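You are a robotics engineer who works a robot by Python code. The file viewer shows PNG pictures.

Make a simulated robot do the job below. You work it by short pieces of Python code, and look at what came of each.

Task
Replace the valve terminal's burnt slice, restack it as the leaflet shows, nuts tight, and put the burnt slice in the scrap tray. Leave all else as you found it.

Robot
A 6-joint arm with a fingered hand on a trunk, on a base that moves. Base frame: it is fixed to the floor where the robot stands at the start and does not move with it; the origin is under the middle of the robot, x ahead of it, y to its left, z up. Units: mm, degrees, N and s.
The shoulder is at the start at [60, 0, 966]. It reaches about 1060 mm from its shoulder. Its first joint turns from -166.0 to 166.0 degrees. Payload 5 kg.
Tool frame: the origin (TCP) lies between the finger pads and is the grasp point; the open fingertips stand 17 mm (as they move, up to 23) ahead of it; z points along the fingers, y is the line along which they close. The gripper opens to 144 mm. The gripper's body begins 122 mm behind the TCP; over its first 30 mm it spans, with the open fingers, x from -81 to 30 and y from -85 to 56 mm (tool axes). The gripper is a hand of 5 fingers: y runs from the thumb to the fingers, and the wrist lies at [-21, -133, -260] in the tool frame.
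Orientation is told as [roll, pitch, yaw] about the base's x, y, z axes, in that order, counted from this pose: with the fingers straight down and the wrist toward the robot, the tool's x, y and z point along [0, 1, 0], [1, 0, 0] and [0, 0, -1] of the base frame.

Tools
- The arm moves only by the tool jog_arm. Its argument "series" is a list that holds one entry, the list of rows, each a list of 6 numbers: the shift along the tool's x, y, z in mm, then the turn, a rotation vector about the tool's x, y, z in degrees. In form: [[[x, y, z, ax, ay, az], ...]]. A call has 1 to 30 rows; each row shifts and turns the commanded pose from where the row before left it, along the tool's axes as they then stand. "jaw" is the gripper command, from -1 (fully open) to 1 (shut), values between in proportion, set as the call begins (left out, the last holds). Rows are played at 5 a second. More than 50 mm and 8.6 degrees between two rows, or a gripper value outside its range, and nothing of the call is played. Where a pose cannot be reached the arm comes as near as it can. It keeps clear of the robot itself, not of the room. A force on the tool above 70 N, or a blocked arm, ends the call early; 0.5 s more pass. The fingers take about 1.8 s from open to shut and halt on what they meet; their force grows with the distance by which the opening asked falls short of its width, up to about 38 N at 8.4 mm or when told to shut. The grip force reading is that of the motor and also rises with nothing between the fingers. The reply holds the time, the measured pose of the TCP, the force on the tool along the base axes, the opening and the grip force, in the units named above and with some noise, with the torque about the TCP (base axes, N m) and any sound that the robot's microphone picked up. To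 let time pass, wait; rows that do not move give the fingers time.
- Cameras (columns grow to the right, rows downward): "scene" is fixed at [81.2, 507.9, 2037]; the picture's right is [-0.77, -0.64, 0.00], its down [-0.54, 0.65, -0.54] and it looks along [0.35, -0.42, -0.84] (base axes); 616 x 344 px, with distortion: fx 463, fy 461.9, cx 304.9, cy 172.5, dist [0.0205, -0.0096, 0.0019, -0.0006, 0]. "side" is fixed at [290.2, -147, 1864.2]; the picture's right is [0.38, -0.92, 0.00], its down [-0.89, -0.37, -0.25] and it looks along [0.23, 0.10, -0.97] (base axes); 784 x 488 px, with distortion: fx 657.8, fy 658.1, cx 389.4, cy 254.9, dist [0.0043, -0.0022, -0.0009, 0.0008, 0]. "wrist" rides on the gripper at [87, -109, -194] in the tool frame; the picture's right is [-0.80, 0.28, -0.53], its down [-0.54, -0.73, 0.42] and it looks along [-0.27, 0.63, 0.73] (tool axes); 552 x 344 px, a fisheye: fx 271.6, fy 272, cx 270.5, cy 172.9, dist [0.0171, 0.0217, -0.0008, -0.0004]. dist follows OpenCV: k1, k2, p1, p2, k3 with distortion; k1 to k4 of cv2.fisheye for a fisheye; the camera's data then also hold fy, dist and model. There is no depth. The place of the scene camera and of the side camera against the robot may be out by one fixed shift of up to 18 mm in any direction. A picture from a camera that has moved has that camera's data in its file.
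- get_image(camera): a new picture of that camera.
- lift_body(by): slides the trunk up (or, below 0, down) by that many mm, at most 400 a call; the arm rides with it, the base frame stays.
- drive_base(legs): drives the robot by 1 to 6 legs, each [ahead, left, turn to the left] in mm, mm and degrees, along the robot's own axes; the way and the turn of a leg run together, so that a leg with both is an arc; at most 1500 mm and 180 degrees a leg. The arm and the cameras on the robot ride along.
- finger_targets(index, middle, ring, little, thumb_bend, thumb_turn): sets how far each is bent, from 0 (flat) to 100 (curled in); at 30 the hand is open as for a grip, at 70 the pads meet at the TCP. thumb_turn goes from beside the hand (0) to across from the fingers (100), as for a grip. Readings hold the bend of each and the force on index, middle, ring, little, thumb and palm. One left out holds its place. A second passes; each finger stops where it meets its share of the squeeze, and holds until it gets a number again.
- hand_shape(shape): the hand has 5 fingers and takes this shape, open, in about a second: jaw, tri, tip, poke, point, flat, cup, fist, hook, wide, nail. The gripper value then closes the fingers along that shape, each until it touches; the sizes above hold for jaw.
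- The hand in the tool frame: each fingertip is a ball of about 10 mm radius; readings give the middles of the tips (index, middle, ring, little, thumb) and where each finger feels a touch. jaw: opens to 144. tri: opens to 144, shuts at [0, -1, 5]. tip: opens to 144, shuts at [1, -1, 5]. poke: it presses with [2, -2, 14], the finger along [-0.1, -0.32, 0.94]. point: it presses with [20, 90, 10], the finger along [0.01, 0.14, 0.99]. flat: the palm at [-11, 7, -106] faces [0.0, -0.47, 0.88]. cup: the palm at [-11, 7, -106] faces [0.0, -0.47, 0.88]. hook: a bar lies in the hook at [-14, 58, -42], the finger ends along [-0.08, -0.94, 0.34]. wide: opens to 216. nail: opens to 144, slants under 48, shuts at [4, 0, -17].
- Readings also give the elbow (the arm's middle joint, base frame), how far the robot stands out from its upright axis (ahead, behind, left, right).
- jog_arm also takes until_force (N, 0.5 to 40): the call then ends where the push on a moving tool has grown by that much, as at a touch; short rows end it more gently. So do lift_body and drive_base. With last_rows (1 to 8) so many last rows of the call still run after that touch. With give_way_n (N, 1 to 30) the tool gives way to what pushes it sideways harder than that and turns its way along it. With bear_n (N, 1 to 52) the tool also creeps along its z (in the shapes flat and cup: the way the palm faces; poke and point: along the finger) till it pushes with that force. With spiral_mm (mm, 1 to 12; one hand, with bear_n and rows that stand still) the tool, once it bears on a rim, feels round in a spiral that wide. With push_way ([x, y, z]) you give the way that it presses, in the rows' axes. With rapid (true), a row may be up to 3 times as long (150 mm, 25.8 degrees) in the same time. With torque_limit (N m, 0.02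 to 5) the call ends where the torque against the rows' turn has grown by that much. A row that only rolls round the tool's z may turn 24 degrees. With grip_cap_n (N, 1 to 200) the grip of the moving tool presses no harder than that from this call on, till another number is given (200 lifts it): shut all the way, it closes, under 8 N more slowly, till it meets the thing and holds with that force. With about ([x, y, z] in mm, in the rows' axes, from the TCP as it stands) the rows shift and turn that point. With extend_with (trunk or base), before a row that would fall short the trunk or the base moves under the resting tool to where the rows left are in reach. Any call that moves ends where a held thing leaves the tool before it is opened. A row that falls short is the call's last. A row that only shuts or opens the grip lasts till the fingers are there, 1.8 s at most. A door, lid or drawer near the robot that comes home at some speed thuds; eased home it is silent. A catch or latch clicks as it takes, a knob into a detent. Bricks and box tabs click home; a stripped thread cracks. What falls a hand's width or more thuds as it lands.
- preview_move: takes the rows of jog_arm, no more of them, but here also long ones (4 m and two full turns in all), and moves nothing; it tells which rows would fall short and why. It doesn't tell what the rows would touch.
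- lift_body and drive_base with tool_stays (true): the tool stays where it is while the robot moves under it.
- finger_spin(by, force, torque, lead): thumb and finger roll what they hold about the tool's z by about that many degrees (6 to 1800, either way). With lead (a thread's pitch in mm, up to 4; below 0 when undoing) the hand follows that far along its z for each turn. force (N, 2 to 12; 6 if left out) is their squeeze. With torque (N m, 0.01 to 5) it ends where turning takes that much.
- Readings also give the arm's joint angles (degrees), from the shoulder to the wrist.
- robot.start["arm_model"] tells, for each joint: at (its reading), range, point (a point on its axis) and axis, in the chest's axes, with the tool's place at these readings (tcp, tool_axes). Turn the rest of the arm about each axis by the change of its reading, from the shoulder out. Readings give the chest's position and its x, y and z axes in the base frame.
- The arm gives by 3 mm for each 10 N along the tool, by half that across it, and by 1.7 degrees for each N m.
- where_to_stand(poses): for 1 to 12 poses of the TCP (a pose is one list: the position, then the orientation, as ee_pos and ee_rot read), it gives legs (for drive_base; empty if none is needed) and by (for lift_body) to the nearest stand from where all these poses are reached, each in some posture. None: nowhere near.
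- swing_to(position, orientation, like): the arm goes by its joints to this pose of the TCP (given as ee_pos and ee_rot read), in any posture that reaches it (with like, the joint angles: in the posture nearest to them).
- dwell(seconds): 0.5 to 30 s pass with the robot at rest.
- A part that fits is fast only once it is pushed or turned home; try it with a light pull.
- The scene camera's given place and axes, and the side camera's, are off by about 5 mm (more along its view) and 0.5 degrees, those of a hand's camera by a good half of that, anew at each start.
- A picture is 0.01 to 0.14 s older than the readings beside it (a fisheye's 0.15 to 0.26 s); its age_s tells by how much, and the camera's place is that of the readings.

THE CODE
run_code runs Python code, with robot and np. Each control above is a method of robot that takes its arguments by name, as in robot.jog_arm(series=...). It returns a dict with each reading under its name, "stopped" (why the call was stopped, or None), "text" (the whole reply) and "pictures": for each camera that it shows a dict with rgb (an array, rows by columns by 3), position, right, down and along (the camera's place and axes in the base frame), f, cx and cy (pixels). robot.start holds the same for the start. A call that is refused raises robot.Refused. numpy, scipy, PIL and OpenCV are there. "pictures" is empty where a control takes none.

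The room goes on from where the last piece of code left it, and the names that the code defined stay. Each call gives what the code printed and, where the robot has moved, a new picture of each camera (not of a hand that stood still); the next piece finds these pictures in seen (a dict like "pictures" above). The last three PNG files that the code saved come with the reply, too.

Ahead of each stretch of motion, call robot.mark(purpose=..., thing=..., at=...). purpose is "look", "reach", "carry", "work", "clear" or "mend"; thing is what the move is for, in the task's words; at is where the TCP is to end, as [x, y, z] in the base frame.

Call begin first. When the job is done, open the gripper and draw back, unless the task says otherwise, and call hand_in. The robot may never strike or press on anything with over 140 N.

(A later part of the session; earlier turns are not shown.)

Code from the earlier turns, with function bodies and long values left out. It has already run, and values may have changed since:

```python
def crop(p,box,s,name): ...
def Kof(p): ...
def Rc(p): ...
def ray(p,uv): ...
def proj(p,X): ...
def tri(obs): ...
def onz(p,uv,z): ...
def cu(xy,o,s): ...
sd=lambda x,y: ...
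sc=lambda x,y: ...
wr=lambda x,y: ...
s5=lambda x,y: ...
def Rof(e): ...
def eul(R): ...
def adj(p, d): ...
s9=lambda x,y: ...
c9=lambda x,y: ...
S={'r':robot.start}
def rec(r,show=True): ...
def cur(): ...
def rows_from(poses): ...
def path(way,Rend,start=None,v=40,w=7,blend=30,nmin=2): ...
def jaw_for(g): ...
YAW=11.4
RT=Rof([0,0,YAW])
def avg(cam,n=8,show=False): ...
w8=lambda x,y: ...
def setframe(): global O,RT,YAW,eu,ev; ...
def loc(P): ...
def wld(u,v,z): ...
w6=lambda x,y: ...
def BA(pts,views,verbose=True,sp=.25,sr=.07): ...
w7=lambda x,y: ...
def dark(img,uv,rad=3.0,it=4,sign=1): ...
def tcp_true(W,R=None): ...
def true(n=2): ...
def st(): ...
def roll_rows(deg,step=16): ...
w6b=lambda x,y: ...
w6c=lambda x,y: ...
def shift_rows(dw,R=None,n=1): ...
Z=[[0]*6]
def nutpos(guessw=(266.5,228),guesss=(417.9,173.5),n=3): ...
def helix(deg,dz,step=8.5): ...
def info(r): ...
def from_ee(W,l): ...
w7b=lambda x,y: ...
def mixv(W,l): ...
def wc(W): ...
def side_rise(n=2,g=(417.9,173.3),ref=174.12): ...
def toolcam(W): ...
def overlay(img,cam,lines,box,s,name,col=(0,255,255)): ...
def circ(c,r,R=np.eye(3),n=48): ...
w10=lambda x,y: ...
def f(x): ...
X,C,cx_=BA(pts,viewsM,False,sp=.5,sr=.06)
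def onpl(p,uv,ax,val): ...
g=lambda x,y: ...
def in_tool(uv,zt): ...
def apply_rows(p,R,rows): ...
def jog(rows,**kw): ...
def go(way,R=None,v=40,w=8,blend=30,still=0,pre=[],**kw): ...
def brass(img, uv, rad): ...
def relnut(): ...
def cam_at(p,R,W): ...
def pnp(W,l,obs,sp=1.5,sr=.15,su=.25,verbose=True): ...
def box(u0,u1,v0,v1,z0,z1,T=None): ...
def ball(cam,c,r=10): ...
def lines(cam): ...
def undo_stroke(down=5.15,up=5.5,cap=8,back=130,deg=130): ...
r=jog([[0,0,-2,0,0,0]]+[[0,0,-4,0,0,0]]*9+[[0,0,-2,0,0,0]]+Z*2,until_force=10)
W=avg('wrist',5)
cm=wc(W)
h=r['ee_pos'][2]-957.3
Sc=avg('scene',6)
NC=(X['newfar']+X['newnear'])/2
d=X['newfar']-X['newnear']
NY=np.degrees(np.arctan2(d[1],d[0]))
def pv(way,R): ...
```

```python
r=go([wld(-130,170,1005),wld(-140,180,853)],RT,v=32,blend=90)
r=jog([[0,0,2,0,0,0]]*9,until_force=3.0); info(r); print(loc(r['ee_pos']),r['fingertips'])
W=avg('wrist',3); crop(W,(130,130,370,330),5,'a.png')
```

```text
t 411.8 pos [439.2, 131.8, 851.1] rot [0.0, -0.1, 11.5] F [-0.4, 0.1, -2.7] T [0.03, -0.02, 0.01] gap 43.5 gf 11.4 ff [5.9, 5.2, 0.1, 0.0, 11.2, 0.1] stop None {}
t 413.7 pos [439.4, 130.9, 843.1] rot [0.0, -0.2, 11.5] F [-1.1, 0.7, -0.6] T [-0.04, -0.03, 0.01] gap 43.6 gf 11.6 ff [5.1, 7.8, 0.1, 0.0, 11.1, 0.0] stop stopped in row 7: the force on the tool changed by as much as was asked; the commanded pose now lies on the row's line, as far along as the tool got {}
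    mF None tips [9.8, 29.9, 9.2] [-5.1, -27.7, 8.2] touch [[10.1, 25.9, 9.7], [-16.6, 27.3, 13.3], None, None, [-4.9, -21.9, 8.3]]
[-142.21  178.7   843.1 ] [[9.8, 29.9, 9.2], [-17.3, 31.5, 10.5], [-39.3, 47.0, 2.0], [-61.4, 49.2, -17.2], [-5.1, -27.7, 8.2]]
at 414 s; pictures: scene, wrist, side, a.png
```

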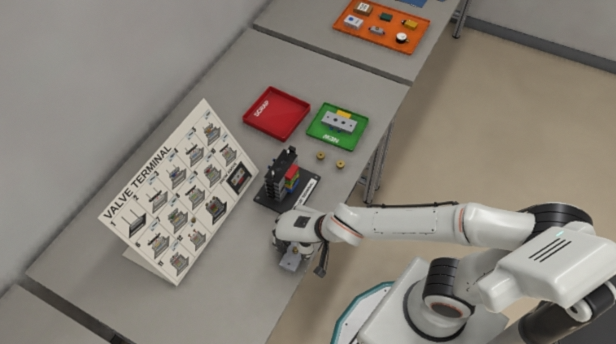

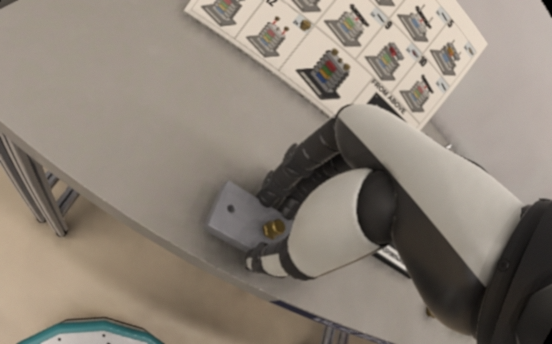

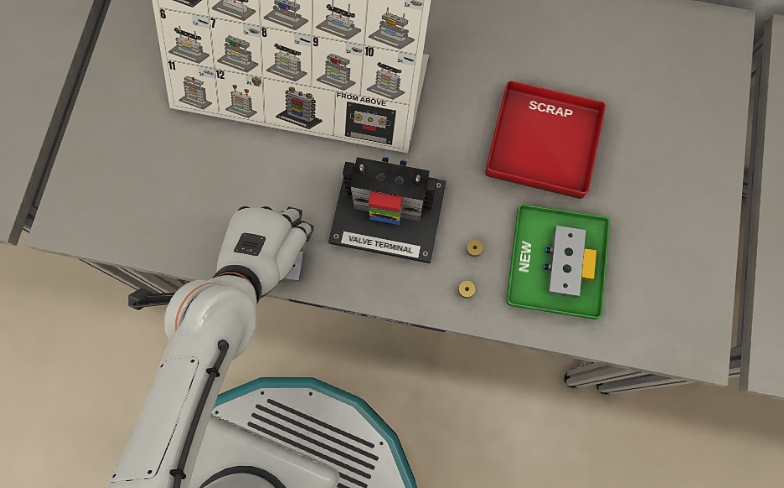

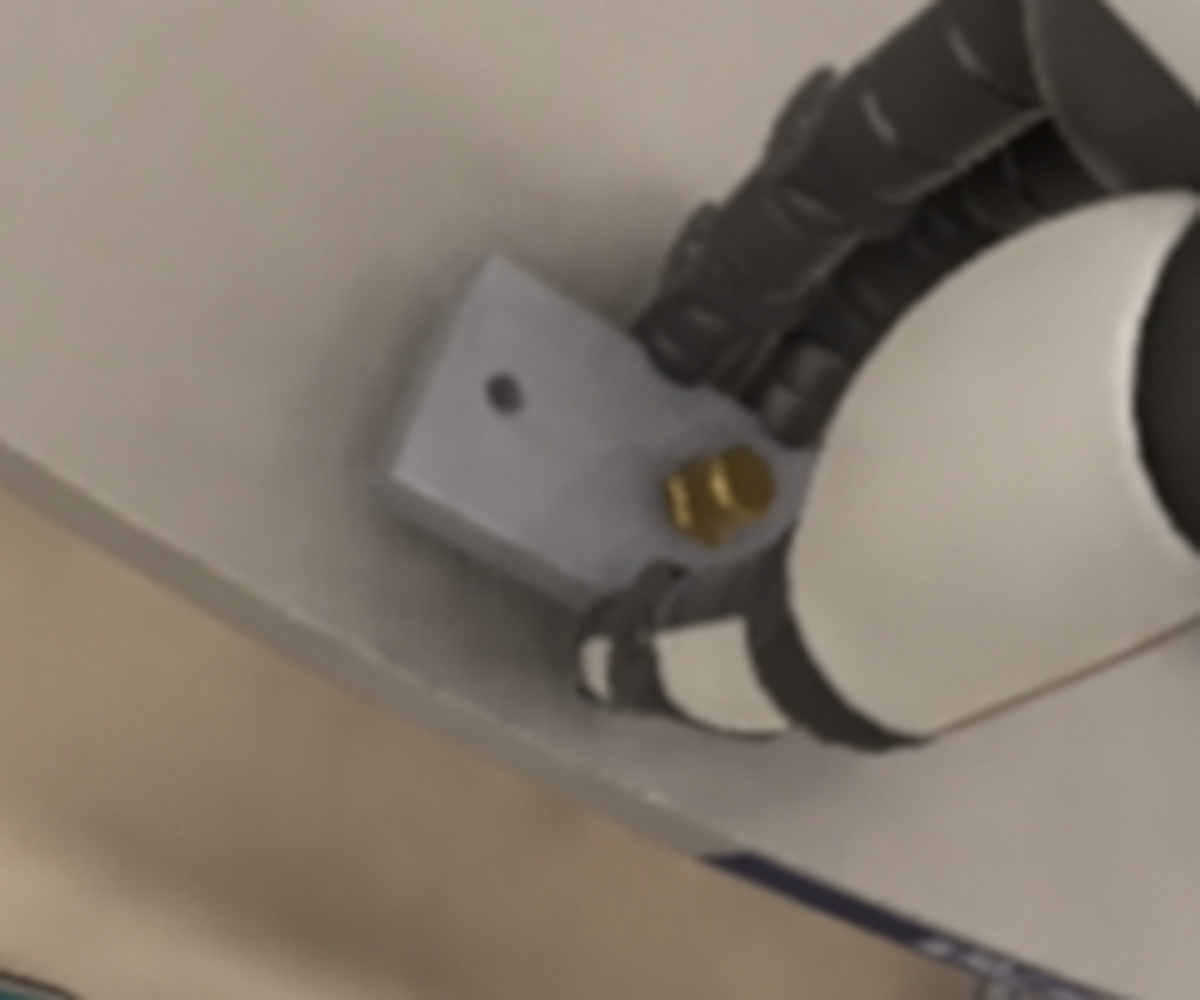

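```python
robot.mark(purpose='clear',thing='end plate',at=wld(-140,180,900).round().tolist())
r=jog(Z*2,jaw=jaw_for(74)); print(r['fingertips'])
Sd=avg('side',8); Sc=avg('scene',8)
overlay(Sd,C['side'],box(-24,24,-54.5,54.5,937,939)+[circ(wld(0,s*42,966.5),3) for s in (1,-1)]+box(-10,10,55.5,68.5,937,948.5)+box(-10,10,-68.5,-55.5,937,948.5),(330,140,450,230),13,'a.png')
crop(Sd,(330,140,450,230),13,'b.png')
W=avg('wrist',3); crop(W,(130,130,370,330),4,'c.png')
```

```text
t 415.8 pos [439.6, 131.0, 843.2] rot [0.0, -0.1, 11.5] F [0.3, -0.8, 0.8] T [0.02, -0.01, -0.01] gap 77.0 gf 0.1 ff [0.0, 0.0, 0.0, 0.0, 0.0, 0.1] stop None {}
[[9.2, 47.1, 6.2], [-16.6, 47.0, 5.7], [-39.7, 70.4, -0.4], [-60.9, 72.5, -22.9], [0.2, -49.2, 4.2]]
at 416 s; pictures: scene, wrist, side, a.png, b.png, c.png
```

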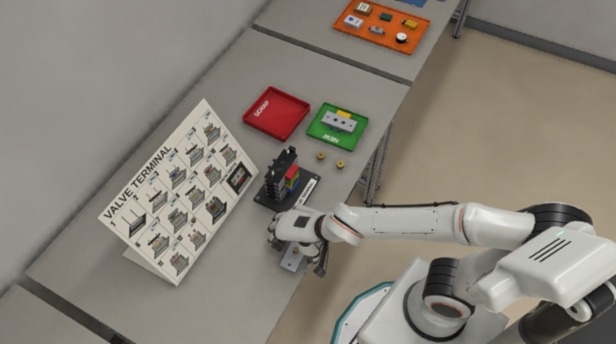

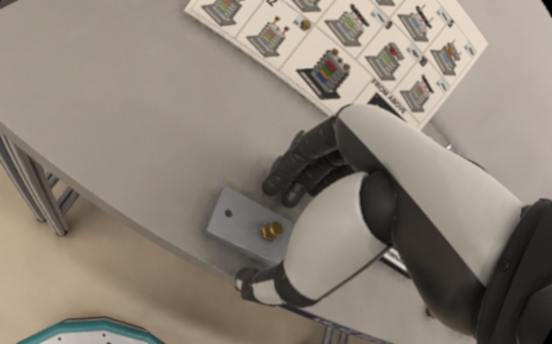

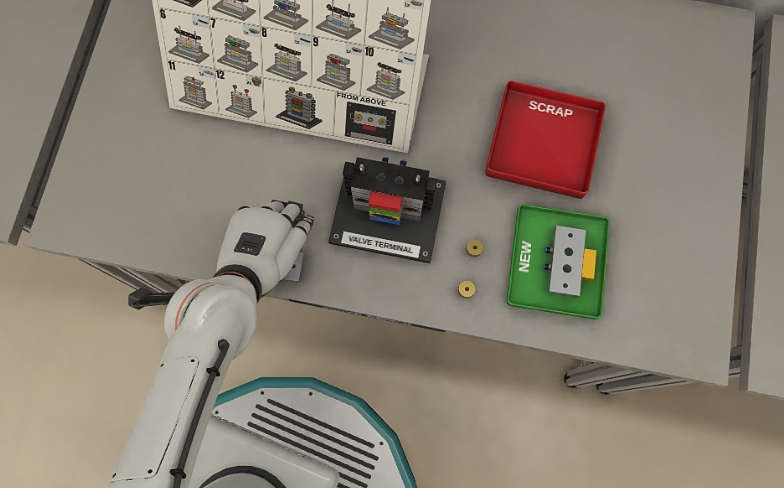

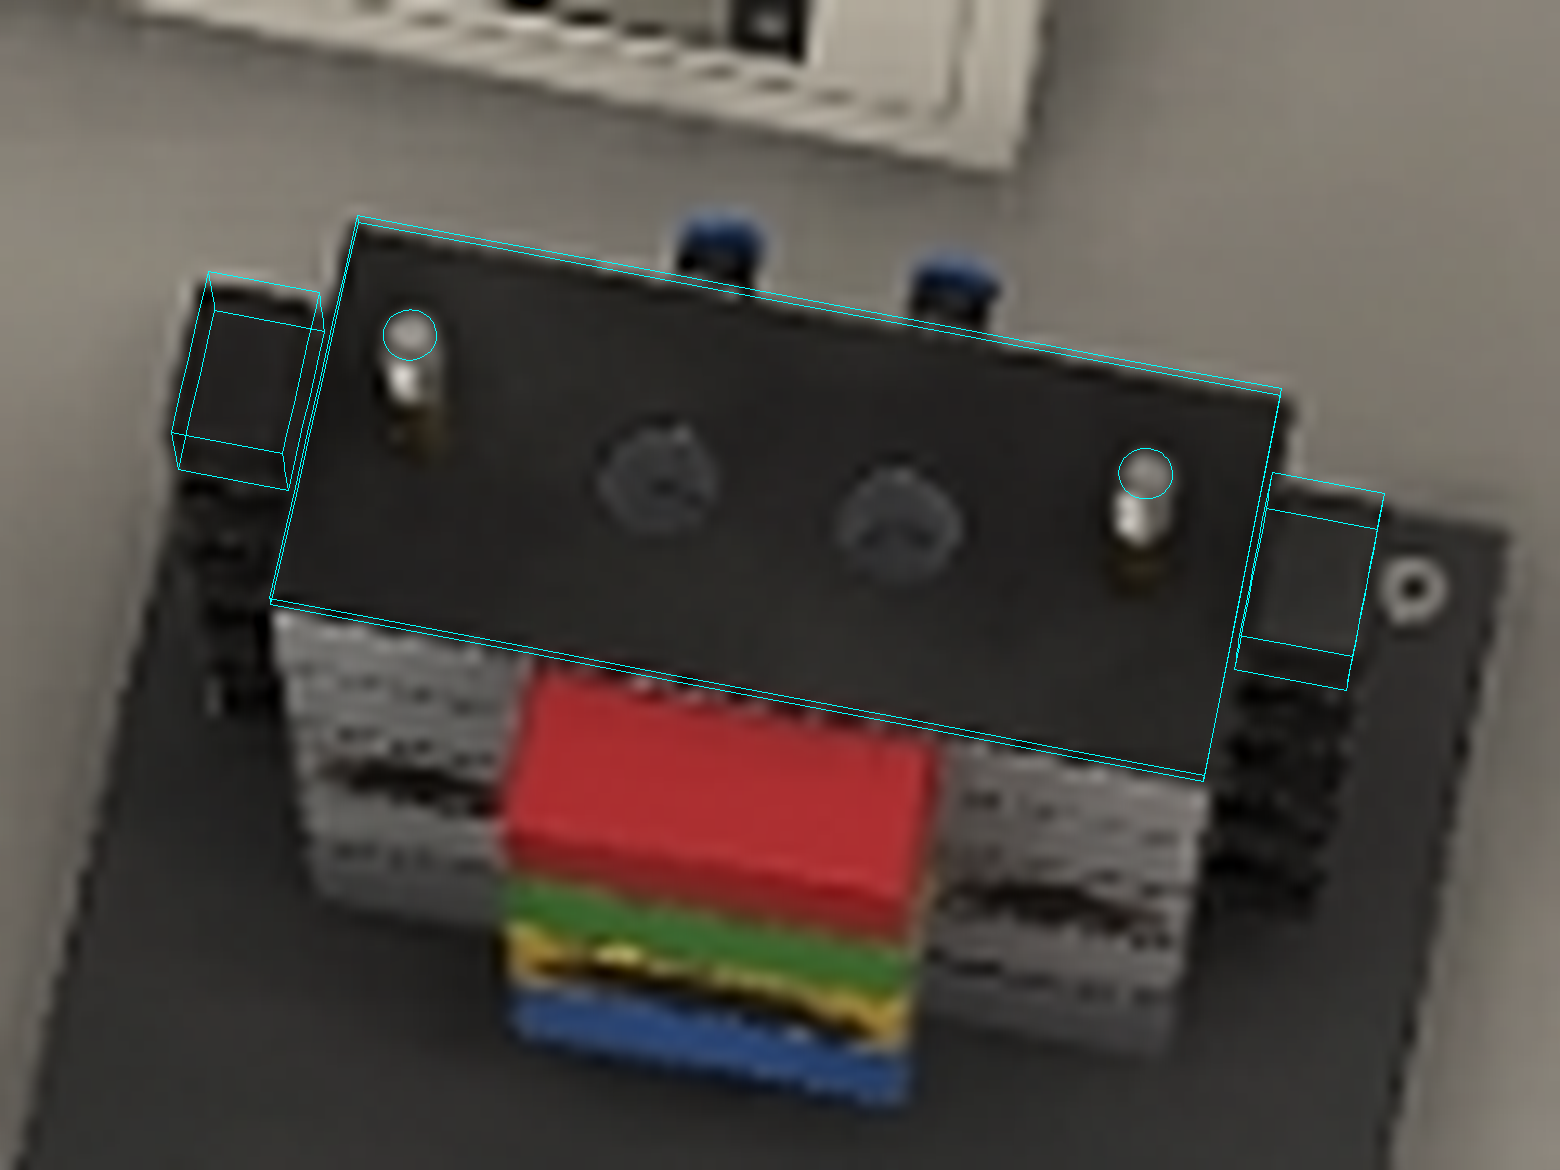

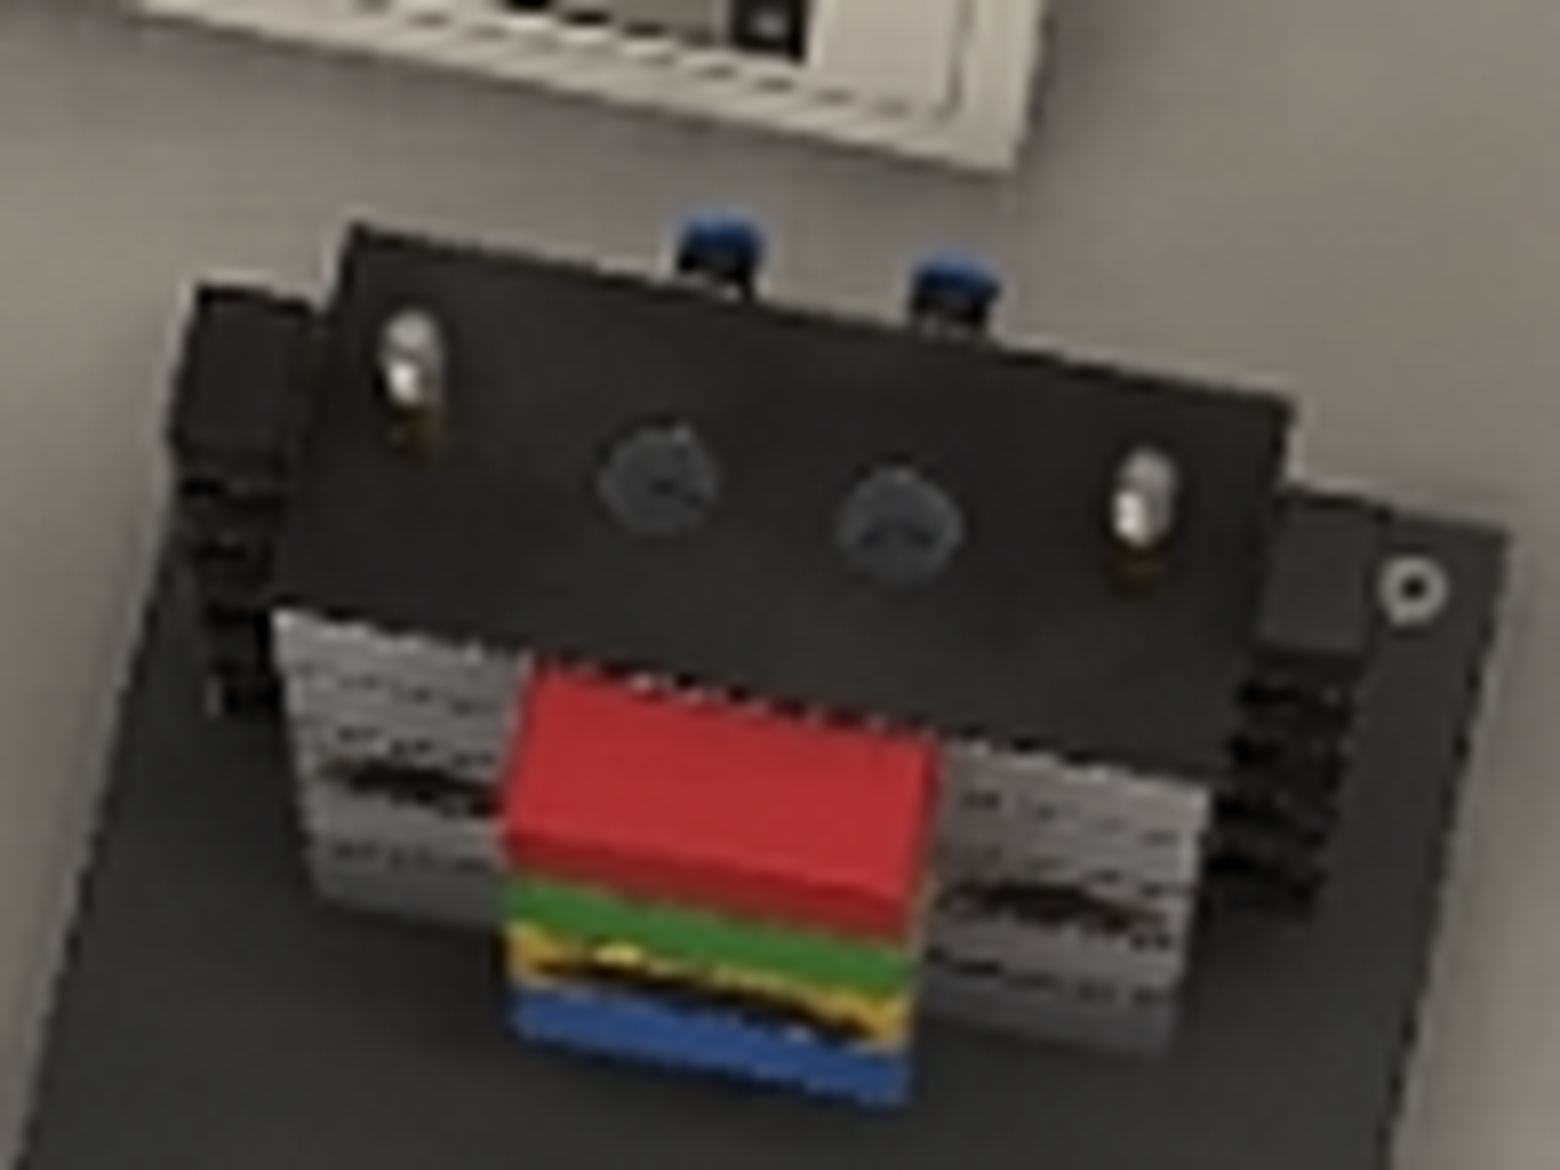

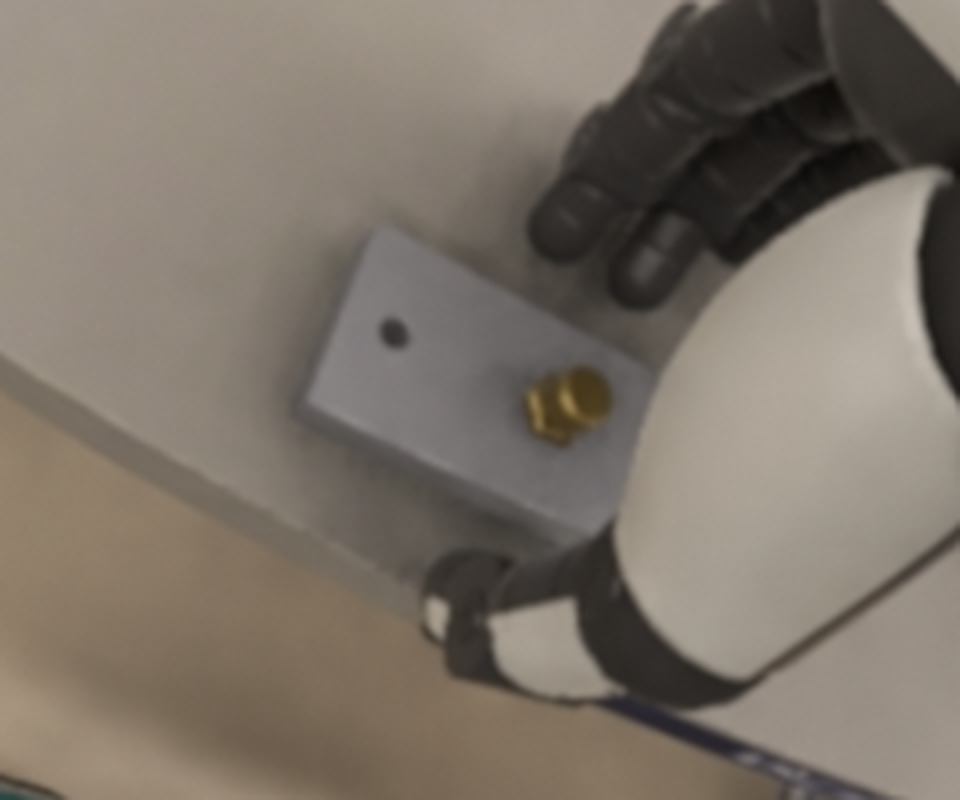

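```python
robot.mark(purpose='reach',thing='red slice with its gasket',at=wld(-4,3.5,935).round().tolist())
S['cmd']=cur(); p,R=S['cmd']
r=go([p+[0,0,170],wld(-3,3.5,1020),wld(-3,3.5,935.5)],RT,v=36,blend=[90,35],pre=[],jaw=jaw_for(98),grip_cap_n=12,still=2); print(r['fingertips'],loc(r['ee_pos']))
W=avg('wrist',4); cm=wc(W); p,R=cur()
def slice_lines(z0,T=None):
    T=T or wld
    return box(-24,24,-54.5,54.5,z0,z0+19,T)+box(-44.5,-24,-23.5,23.5,z0+1,z0+18,T)+[np.array([T(38,s*14+4.7*np.cos(t),z0+9.5+4.7*np.sin(t)) for t in np.linspace(0,6.3,20)]) for s in (1,-1)]
overlay(W,cm,slice_lines(918),(130,110,370,330),6,'a.png')
```

```text
t 419.4 pos [610.3, -12.6, 933.5] rot [0.1, 0.0, 11.6] F [0.5, -0.3, -0.1] T [0.01, -0.01, -0.02] gap 98.3 gf 0.2 ff [0.1, 0.2, 0.0, 0.0, 0.0, 0.1] stop None {}
[[9.1, 58.5, 5.2], [-16.4, 59.4, 5.1], [-39.4, 60.2, 0.2], [-61.5, 61.2, -17.9], [-0.9, -60.2, 3.9]] [ -2.99   4.3  933.5 ]
at 419 s; pictures: scene, wrist, side, a.png
```

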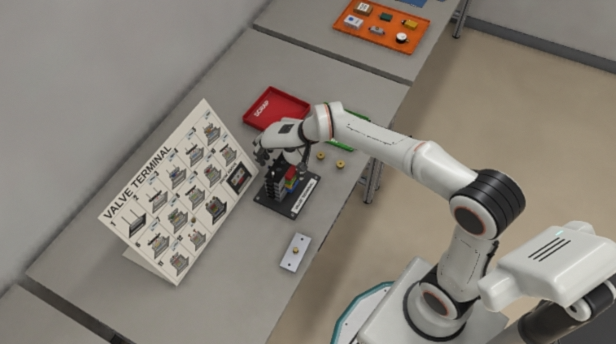

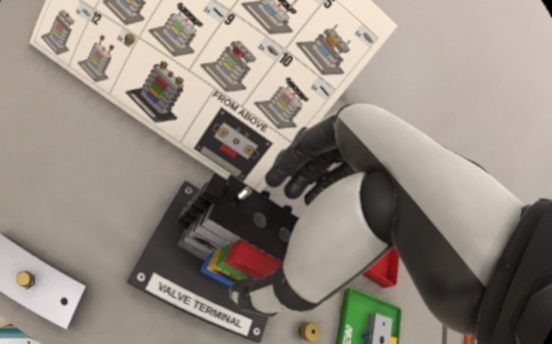

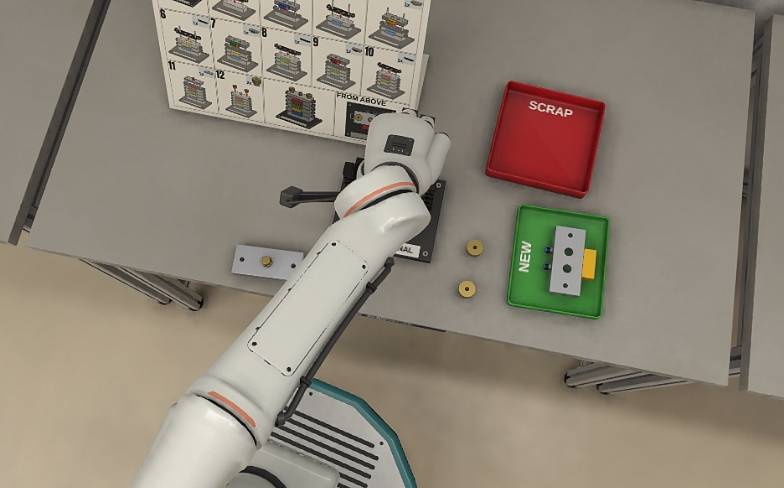

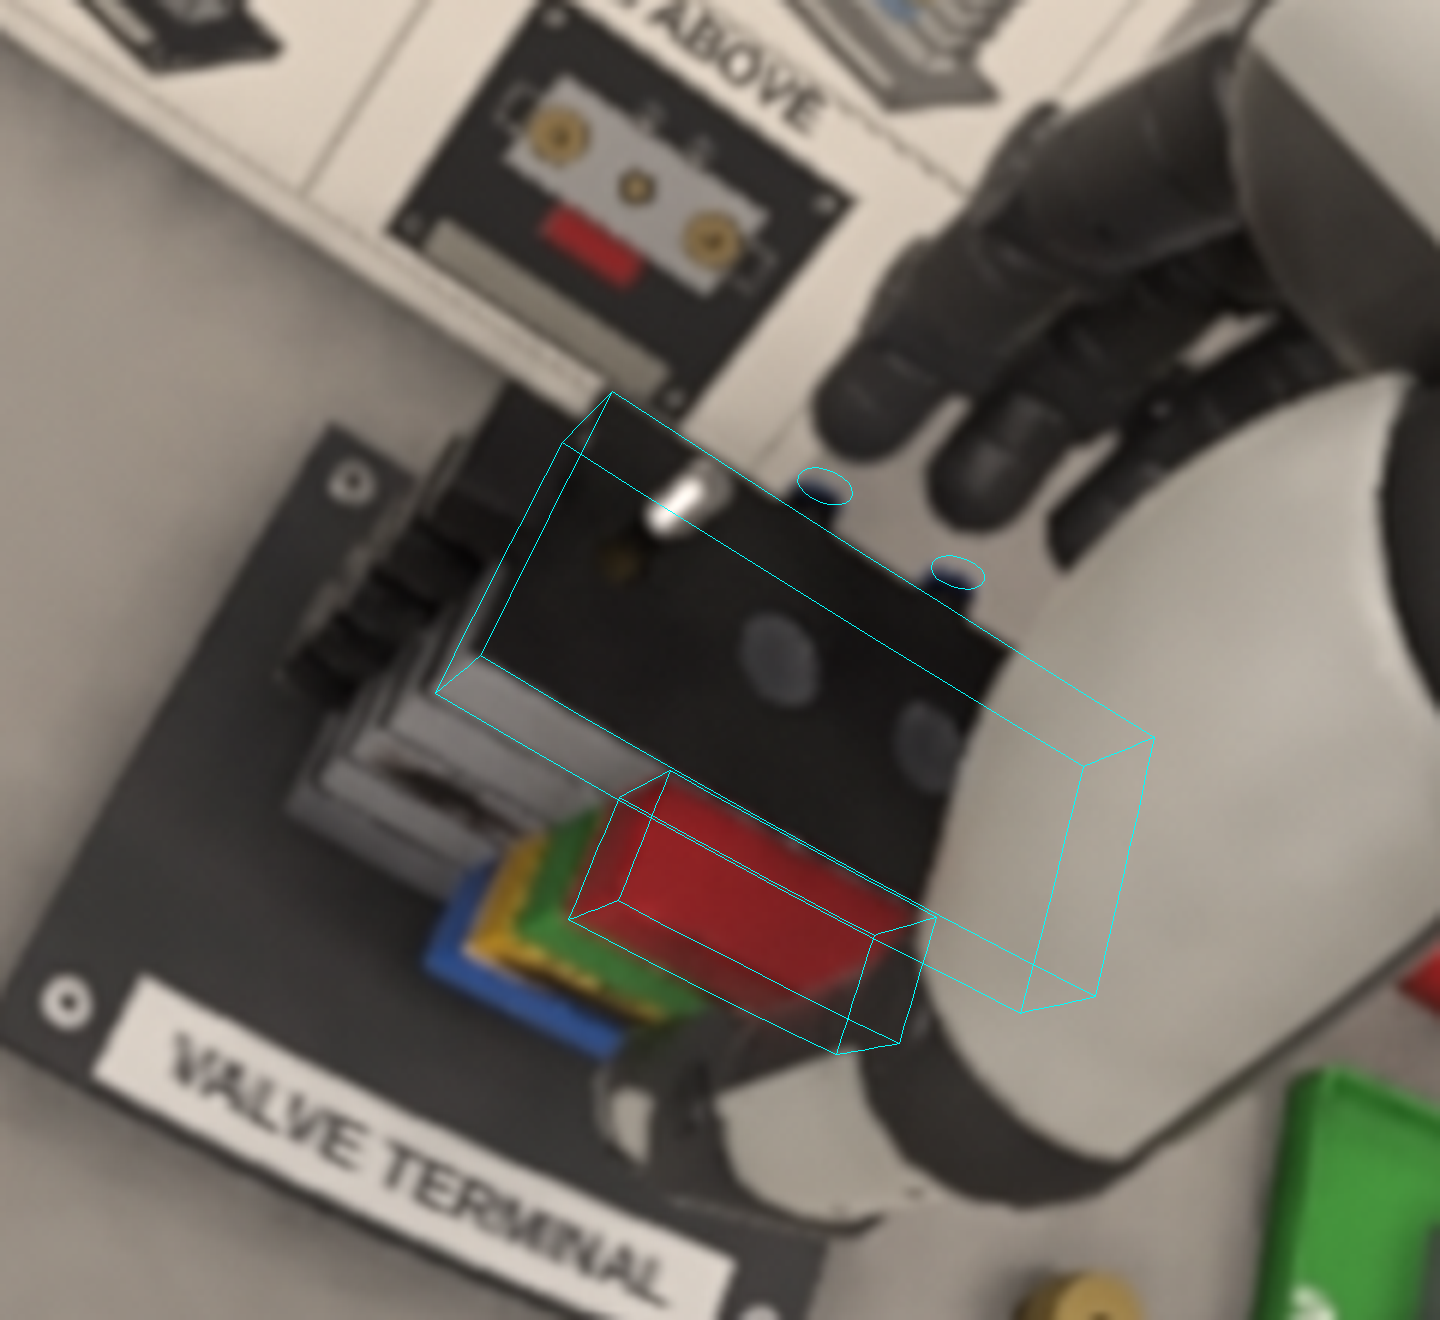

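```python
r=rec(robot.finger_targets(index=70,middle=70,thumb_bend=70)); print(r['fingertips'],r.get('touch'),r['bend'],loc(r['ee_pos']))
r=jog(Z*2+[[0,0,-1,0,0,0]]*2+Z*3); info(r); print(r['fingertips'],r['bend'],loc(r['ee_pos']))
W=avg('wrist',4); cm=wc(W); overlay(W,cm,slice_lines(918),(130,110,370,330),6,'a.png')
p,R=cur(); print([loc(p+R@np.array(t)) for t in r['touch'] if t is not None])
```

```text
t 420.7 pos [607.7, -14.0, 936.3] rot [0.0, 0.0, 11.6] F [-8.0, -0.7, 11.0] T [0.03, 0.01, -0.09] gap 79.7 gf 0.0 ff [0.2, 0.0, 0.1, 0.0, 0.1, 0.1] stop None {}
[[11.3, 50.5, 8.4], [-17.8, 49.8, 10.6], [-39.4, 60.2, 0.2], [-61.5, 61.2, -17.9], [-0.9, -44.5, 5.7]] None [46.0, 46.0, 43.0, 43.0, 58.0, 100.0] [ -5.81   3.44 936.3 ]
t 421.4 pos [609.5, -14.0, 939.2] rot [0.0, -0.1, 11.5] F [-2.6, -0.3, 4.1] T [-0.07, 0.13, 0.02] gap 78.4 gf 3.9 ff [0.6, 1.3, 0.0, 0.0, 6.0, 0.1] stop stopped in row 2: the held thing left the tool; the commanded pose is now the measured one {}
    mF None tips [12.0, 46.9, 11.1] [-1.8, -44.4, 7.6] touch [[12.8, 41.6, 9.8], [-16.5, 41.3, 10.9], None, None, [-2.2, -38.5, 7.9]]
[[12.0, 46.9, 11.1], [-17.1, 48.2, 11.0], [-39.4, 60.2, 0.2], [-61.5, 61.2, -17.9], [-1.8, -44.4, 7.6]] [47.0, 48.0, 43.0, 43.0, 62.0, 100.0] [ -4.05   3.08 939.2 ]
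[array([ 37.54,  15.97, 929.47]), array([ 37.31, -13.33, 928.37]), array([-42.53,   0.8 , 931.23])]
at 421 s; pictures: scene, wrist, side, a.png
```

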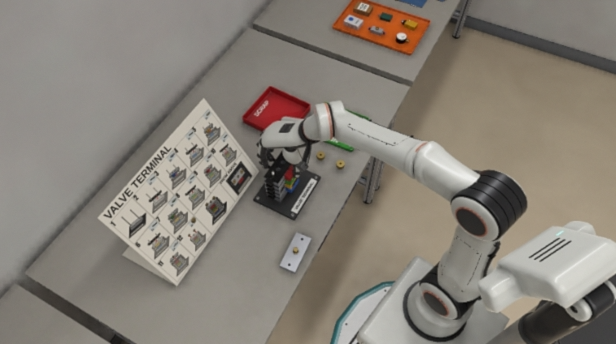

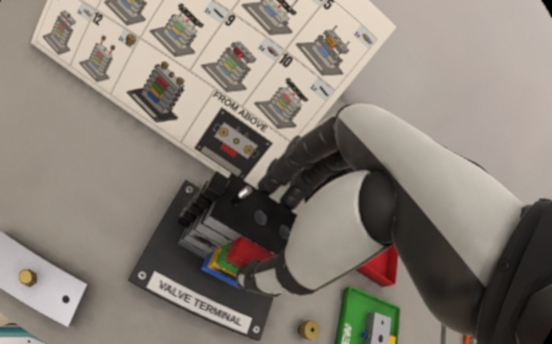

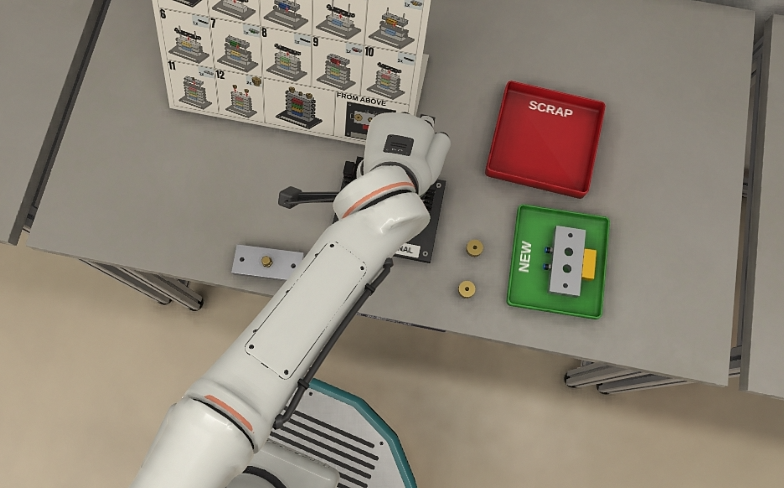

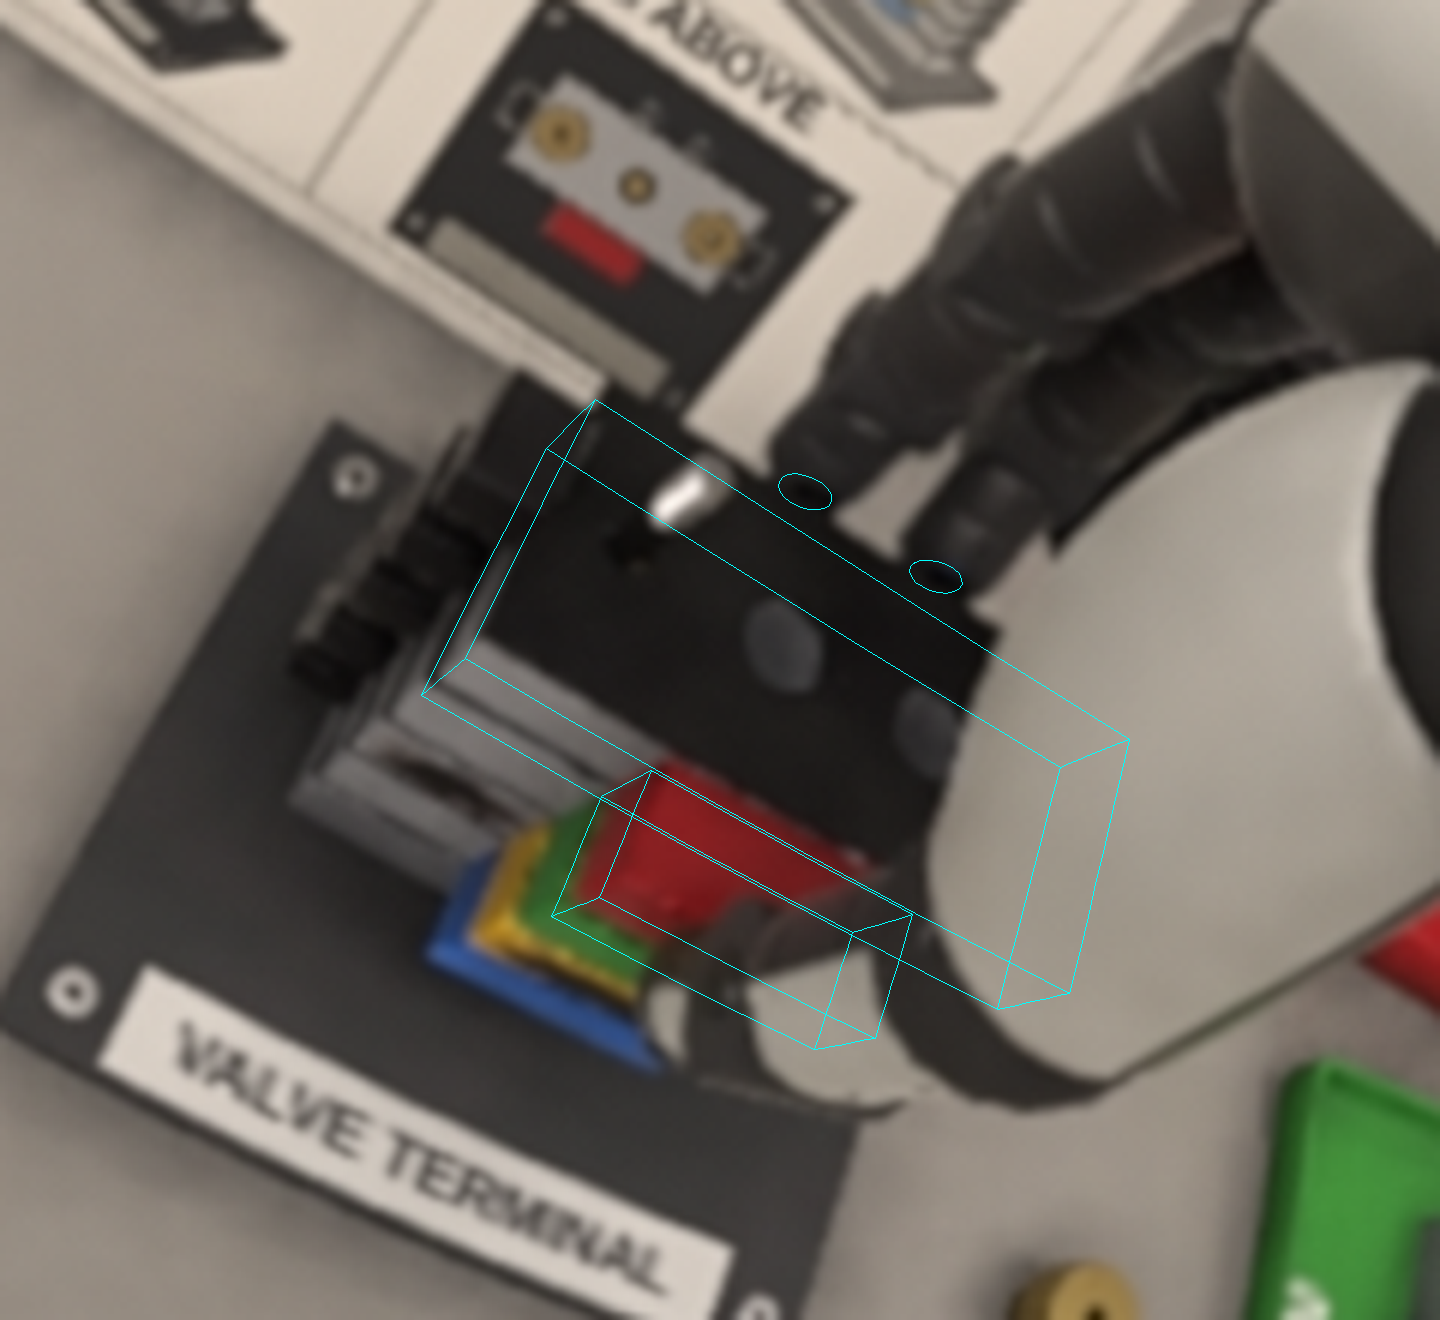

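```python
r=rec(robot.dwell(seconds=1.5)); info(r); print(r['fingertips'],loc(r['ee_pos']))
W=avg('wrist',4); cm=wc(W); overlay(W,cm,slice_lines(918),(130,110,370,330),6,'a.png')
p,R=cur(); print([loc(p+R@np.array(t)) for t in r['touch'] if t is not None])
```

```text
t 422.9 pos [609.2, -14.5, 936.5] rot [0.1, -0.1, 11.5] F [-0.9, 0.2, 3.0] T [-0.03, -0.02, 0.01] gap 76.1 gf 9.0 ff [4.5, 4.3, 0.0, 0.0, 8.8, 0.0] stop None {}
    mF [-0.45, 0.27, 4.4] tips [11.5, 45.1, 10.8] [-3.8, -45.3, 7.6] touch [[12.2, 40.0, 10.6], [-18.7, 39.9, 10.8], None, None, [-2.3, -38.7, 8.0]]
[[11.5, 45.1, 10.8], [-17.9, 44.4, 10.9], [-39.4, 60.2, 0.2], [-61.5, 61.2, -17.9], [-3.8, -45.3, 7.6]] [ -4.44   2.65 936.5 ]
[array([ 35.55,  14.95, 925.99]), array([ 35.52, -15.95, 925.74]), array([-43.12,   0.29, 928.43])]
at 423 s; pictures: scene, wrist, side, a.png
```

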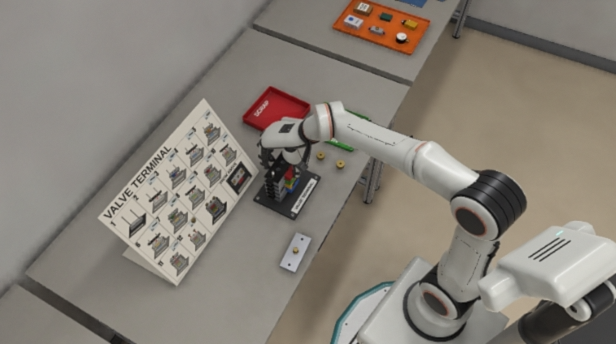

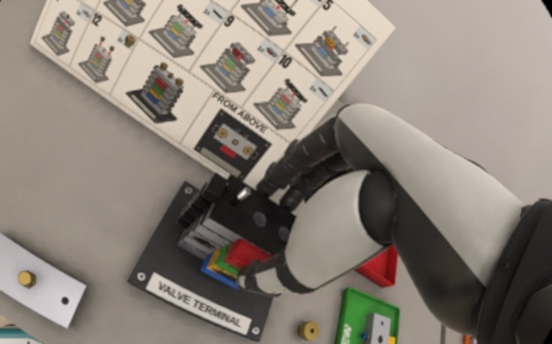

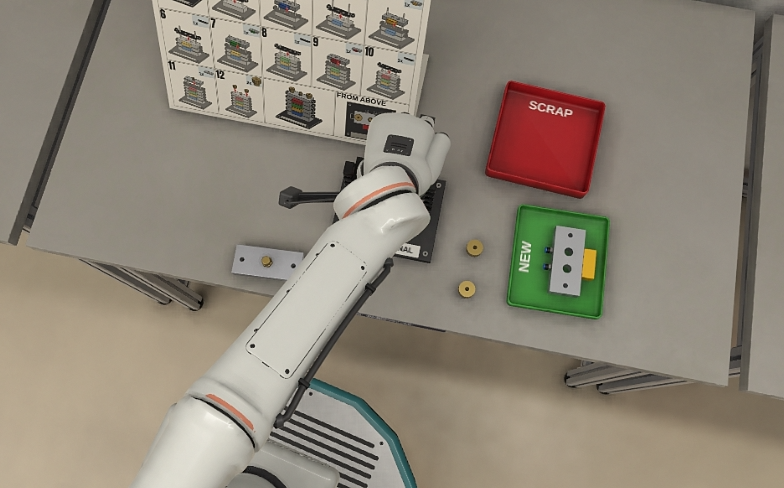

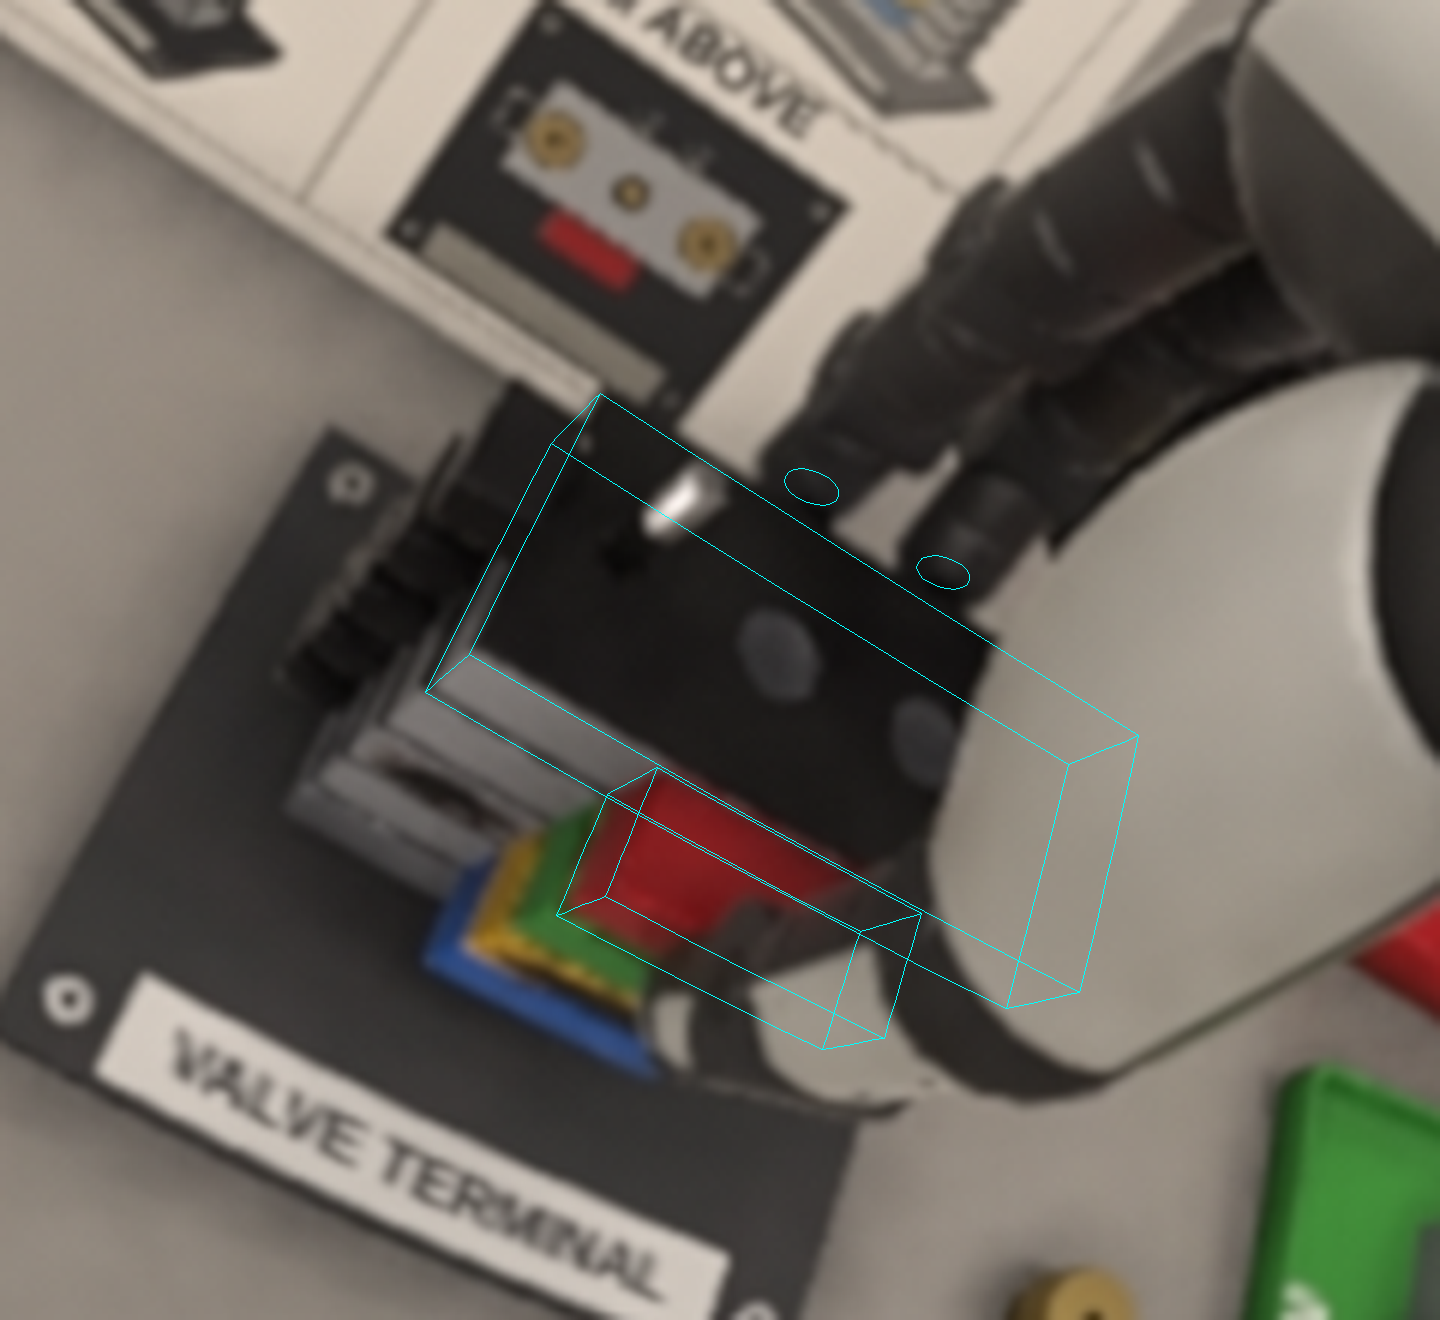

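```python
robot.mark(purpose='carry',thing='red slice with its gasket',at=wld(-25,350,842).round().tolist())
S['cmd']=cur()
r=jog([[0,0,-2,0,0,0],[0,0,-3,0,0,0]]+[[0,0,-5,0,0,0]]*11+[[0,0,-3,0,0,0]]+Z*2,until_force=14); info(r); print(r['fingertips'],loc(r['ee_pos']))
W=avg('wrist',5); WR=W; LR=r; cm=wc(W); h=r['ee_pos'][2]-936.5
overlay(W,cm,slice_lines(918+h),(130,110,370,330),6,'a.png')
Sc=avg('scene',6); crop(Sc,(245,110,325,210),12,'b.png')
```

```text
t 426.4 pos [610.5, -13.3, 998.0] rot [0.1, 0.0, 11.5] F [0.7, 0.6, -2.8] T [-0.02, 0.02, -0.02] gap 76.1 gf 8.6 ff [4.7, 4.4, 0.0, 0.0, 8.9, 0.1] stop None {}
    mF [0.05, 0.24, -1.35] tips [11.5, 45.1, 10.8] [-3.8, -45.3, 7.6] touch [[12.6, 41.4, 11.1], [-18.0, 40.7, 11.3], None, None, [-2.7, -39.5, 7.6]]
[[11.5, 45.1, 10.8], [-17.9, 44.4, 10.9], [-39.4, 60.2, 0.2], [-61.5, 61.2, -17.9], [-3.8, -45.3, 7.6]] [ -2.93   3.57 998.  ]
at 426 s; pictures: scene, wrist, side, a.png, b.png
```

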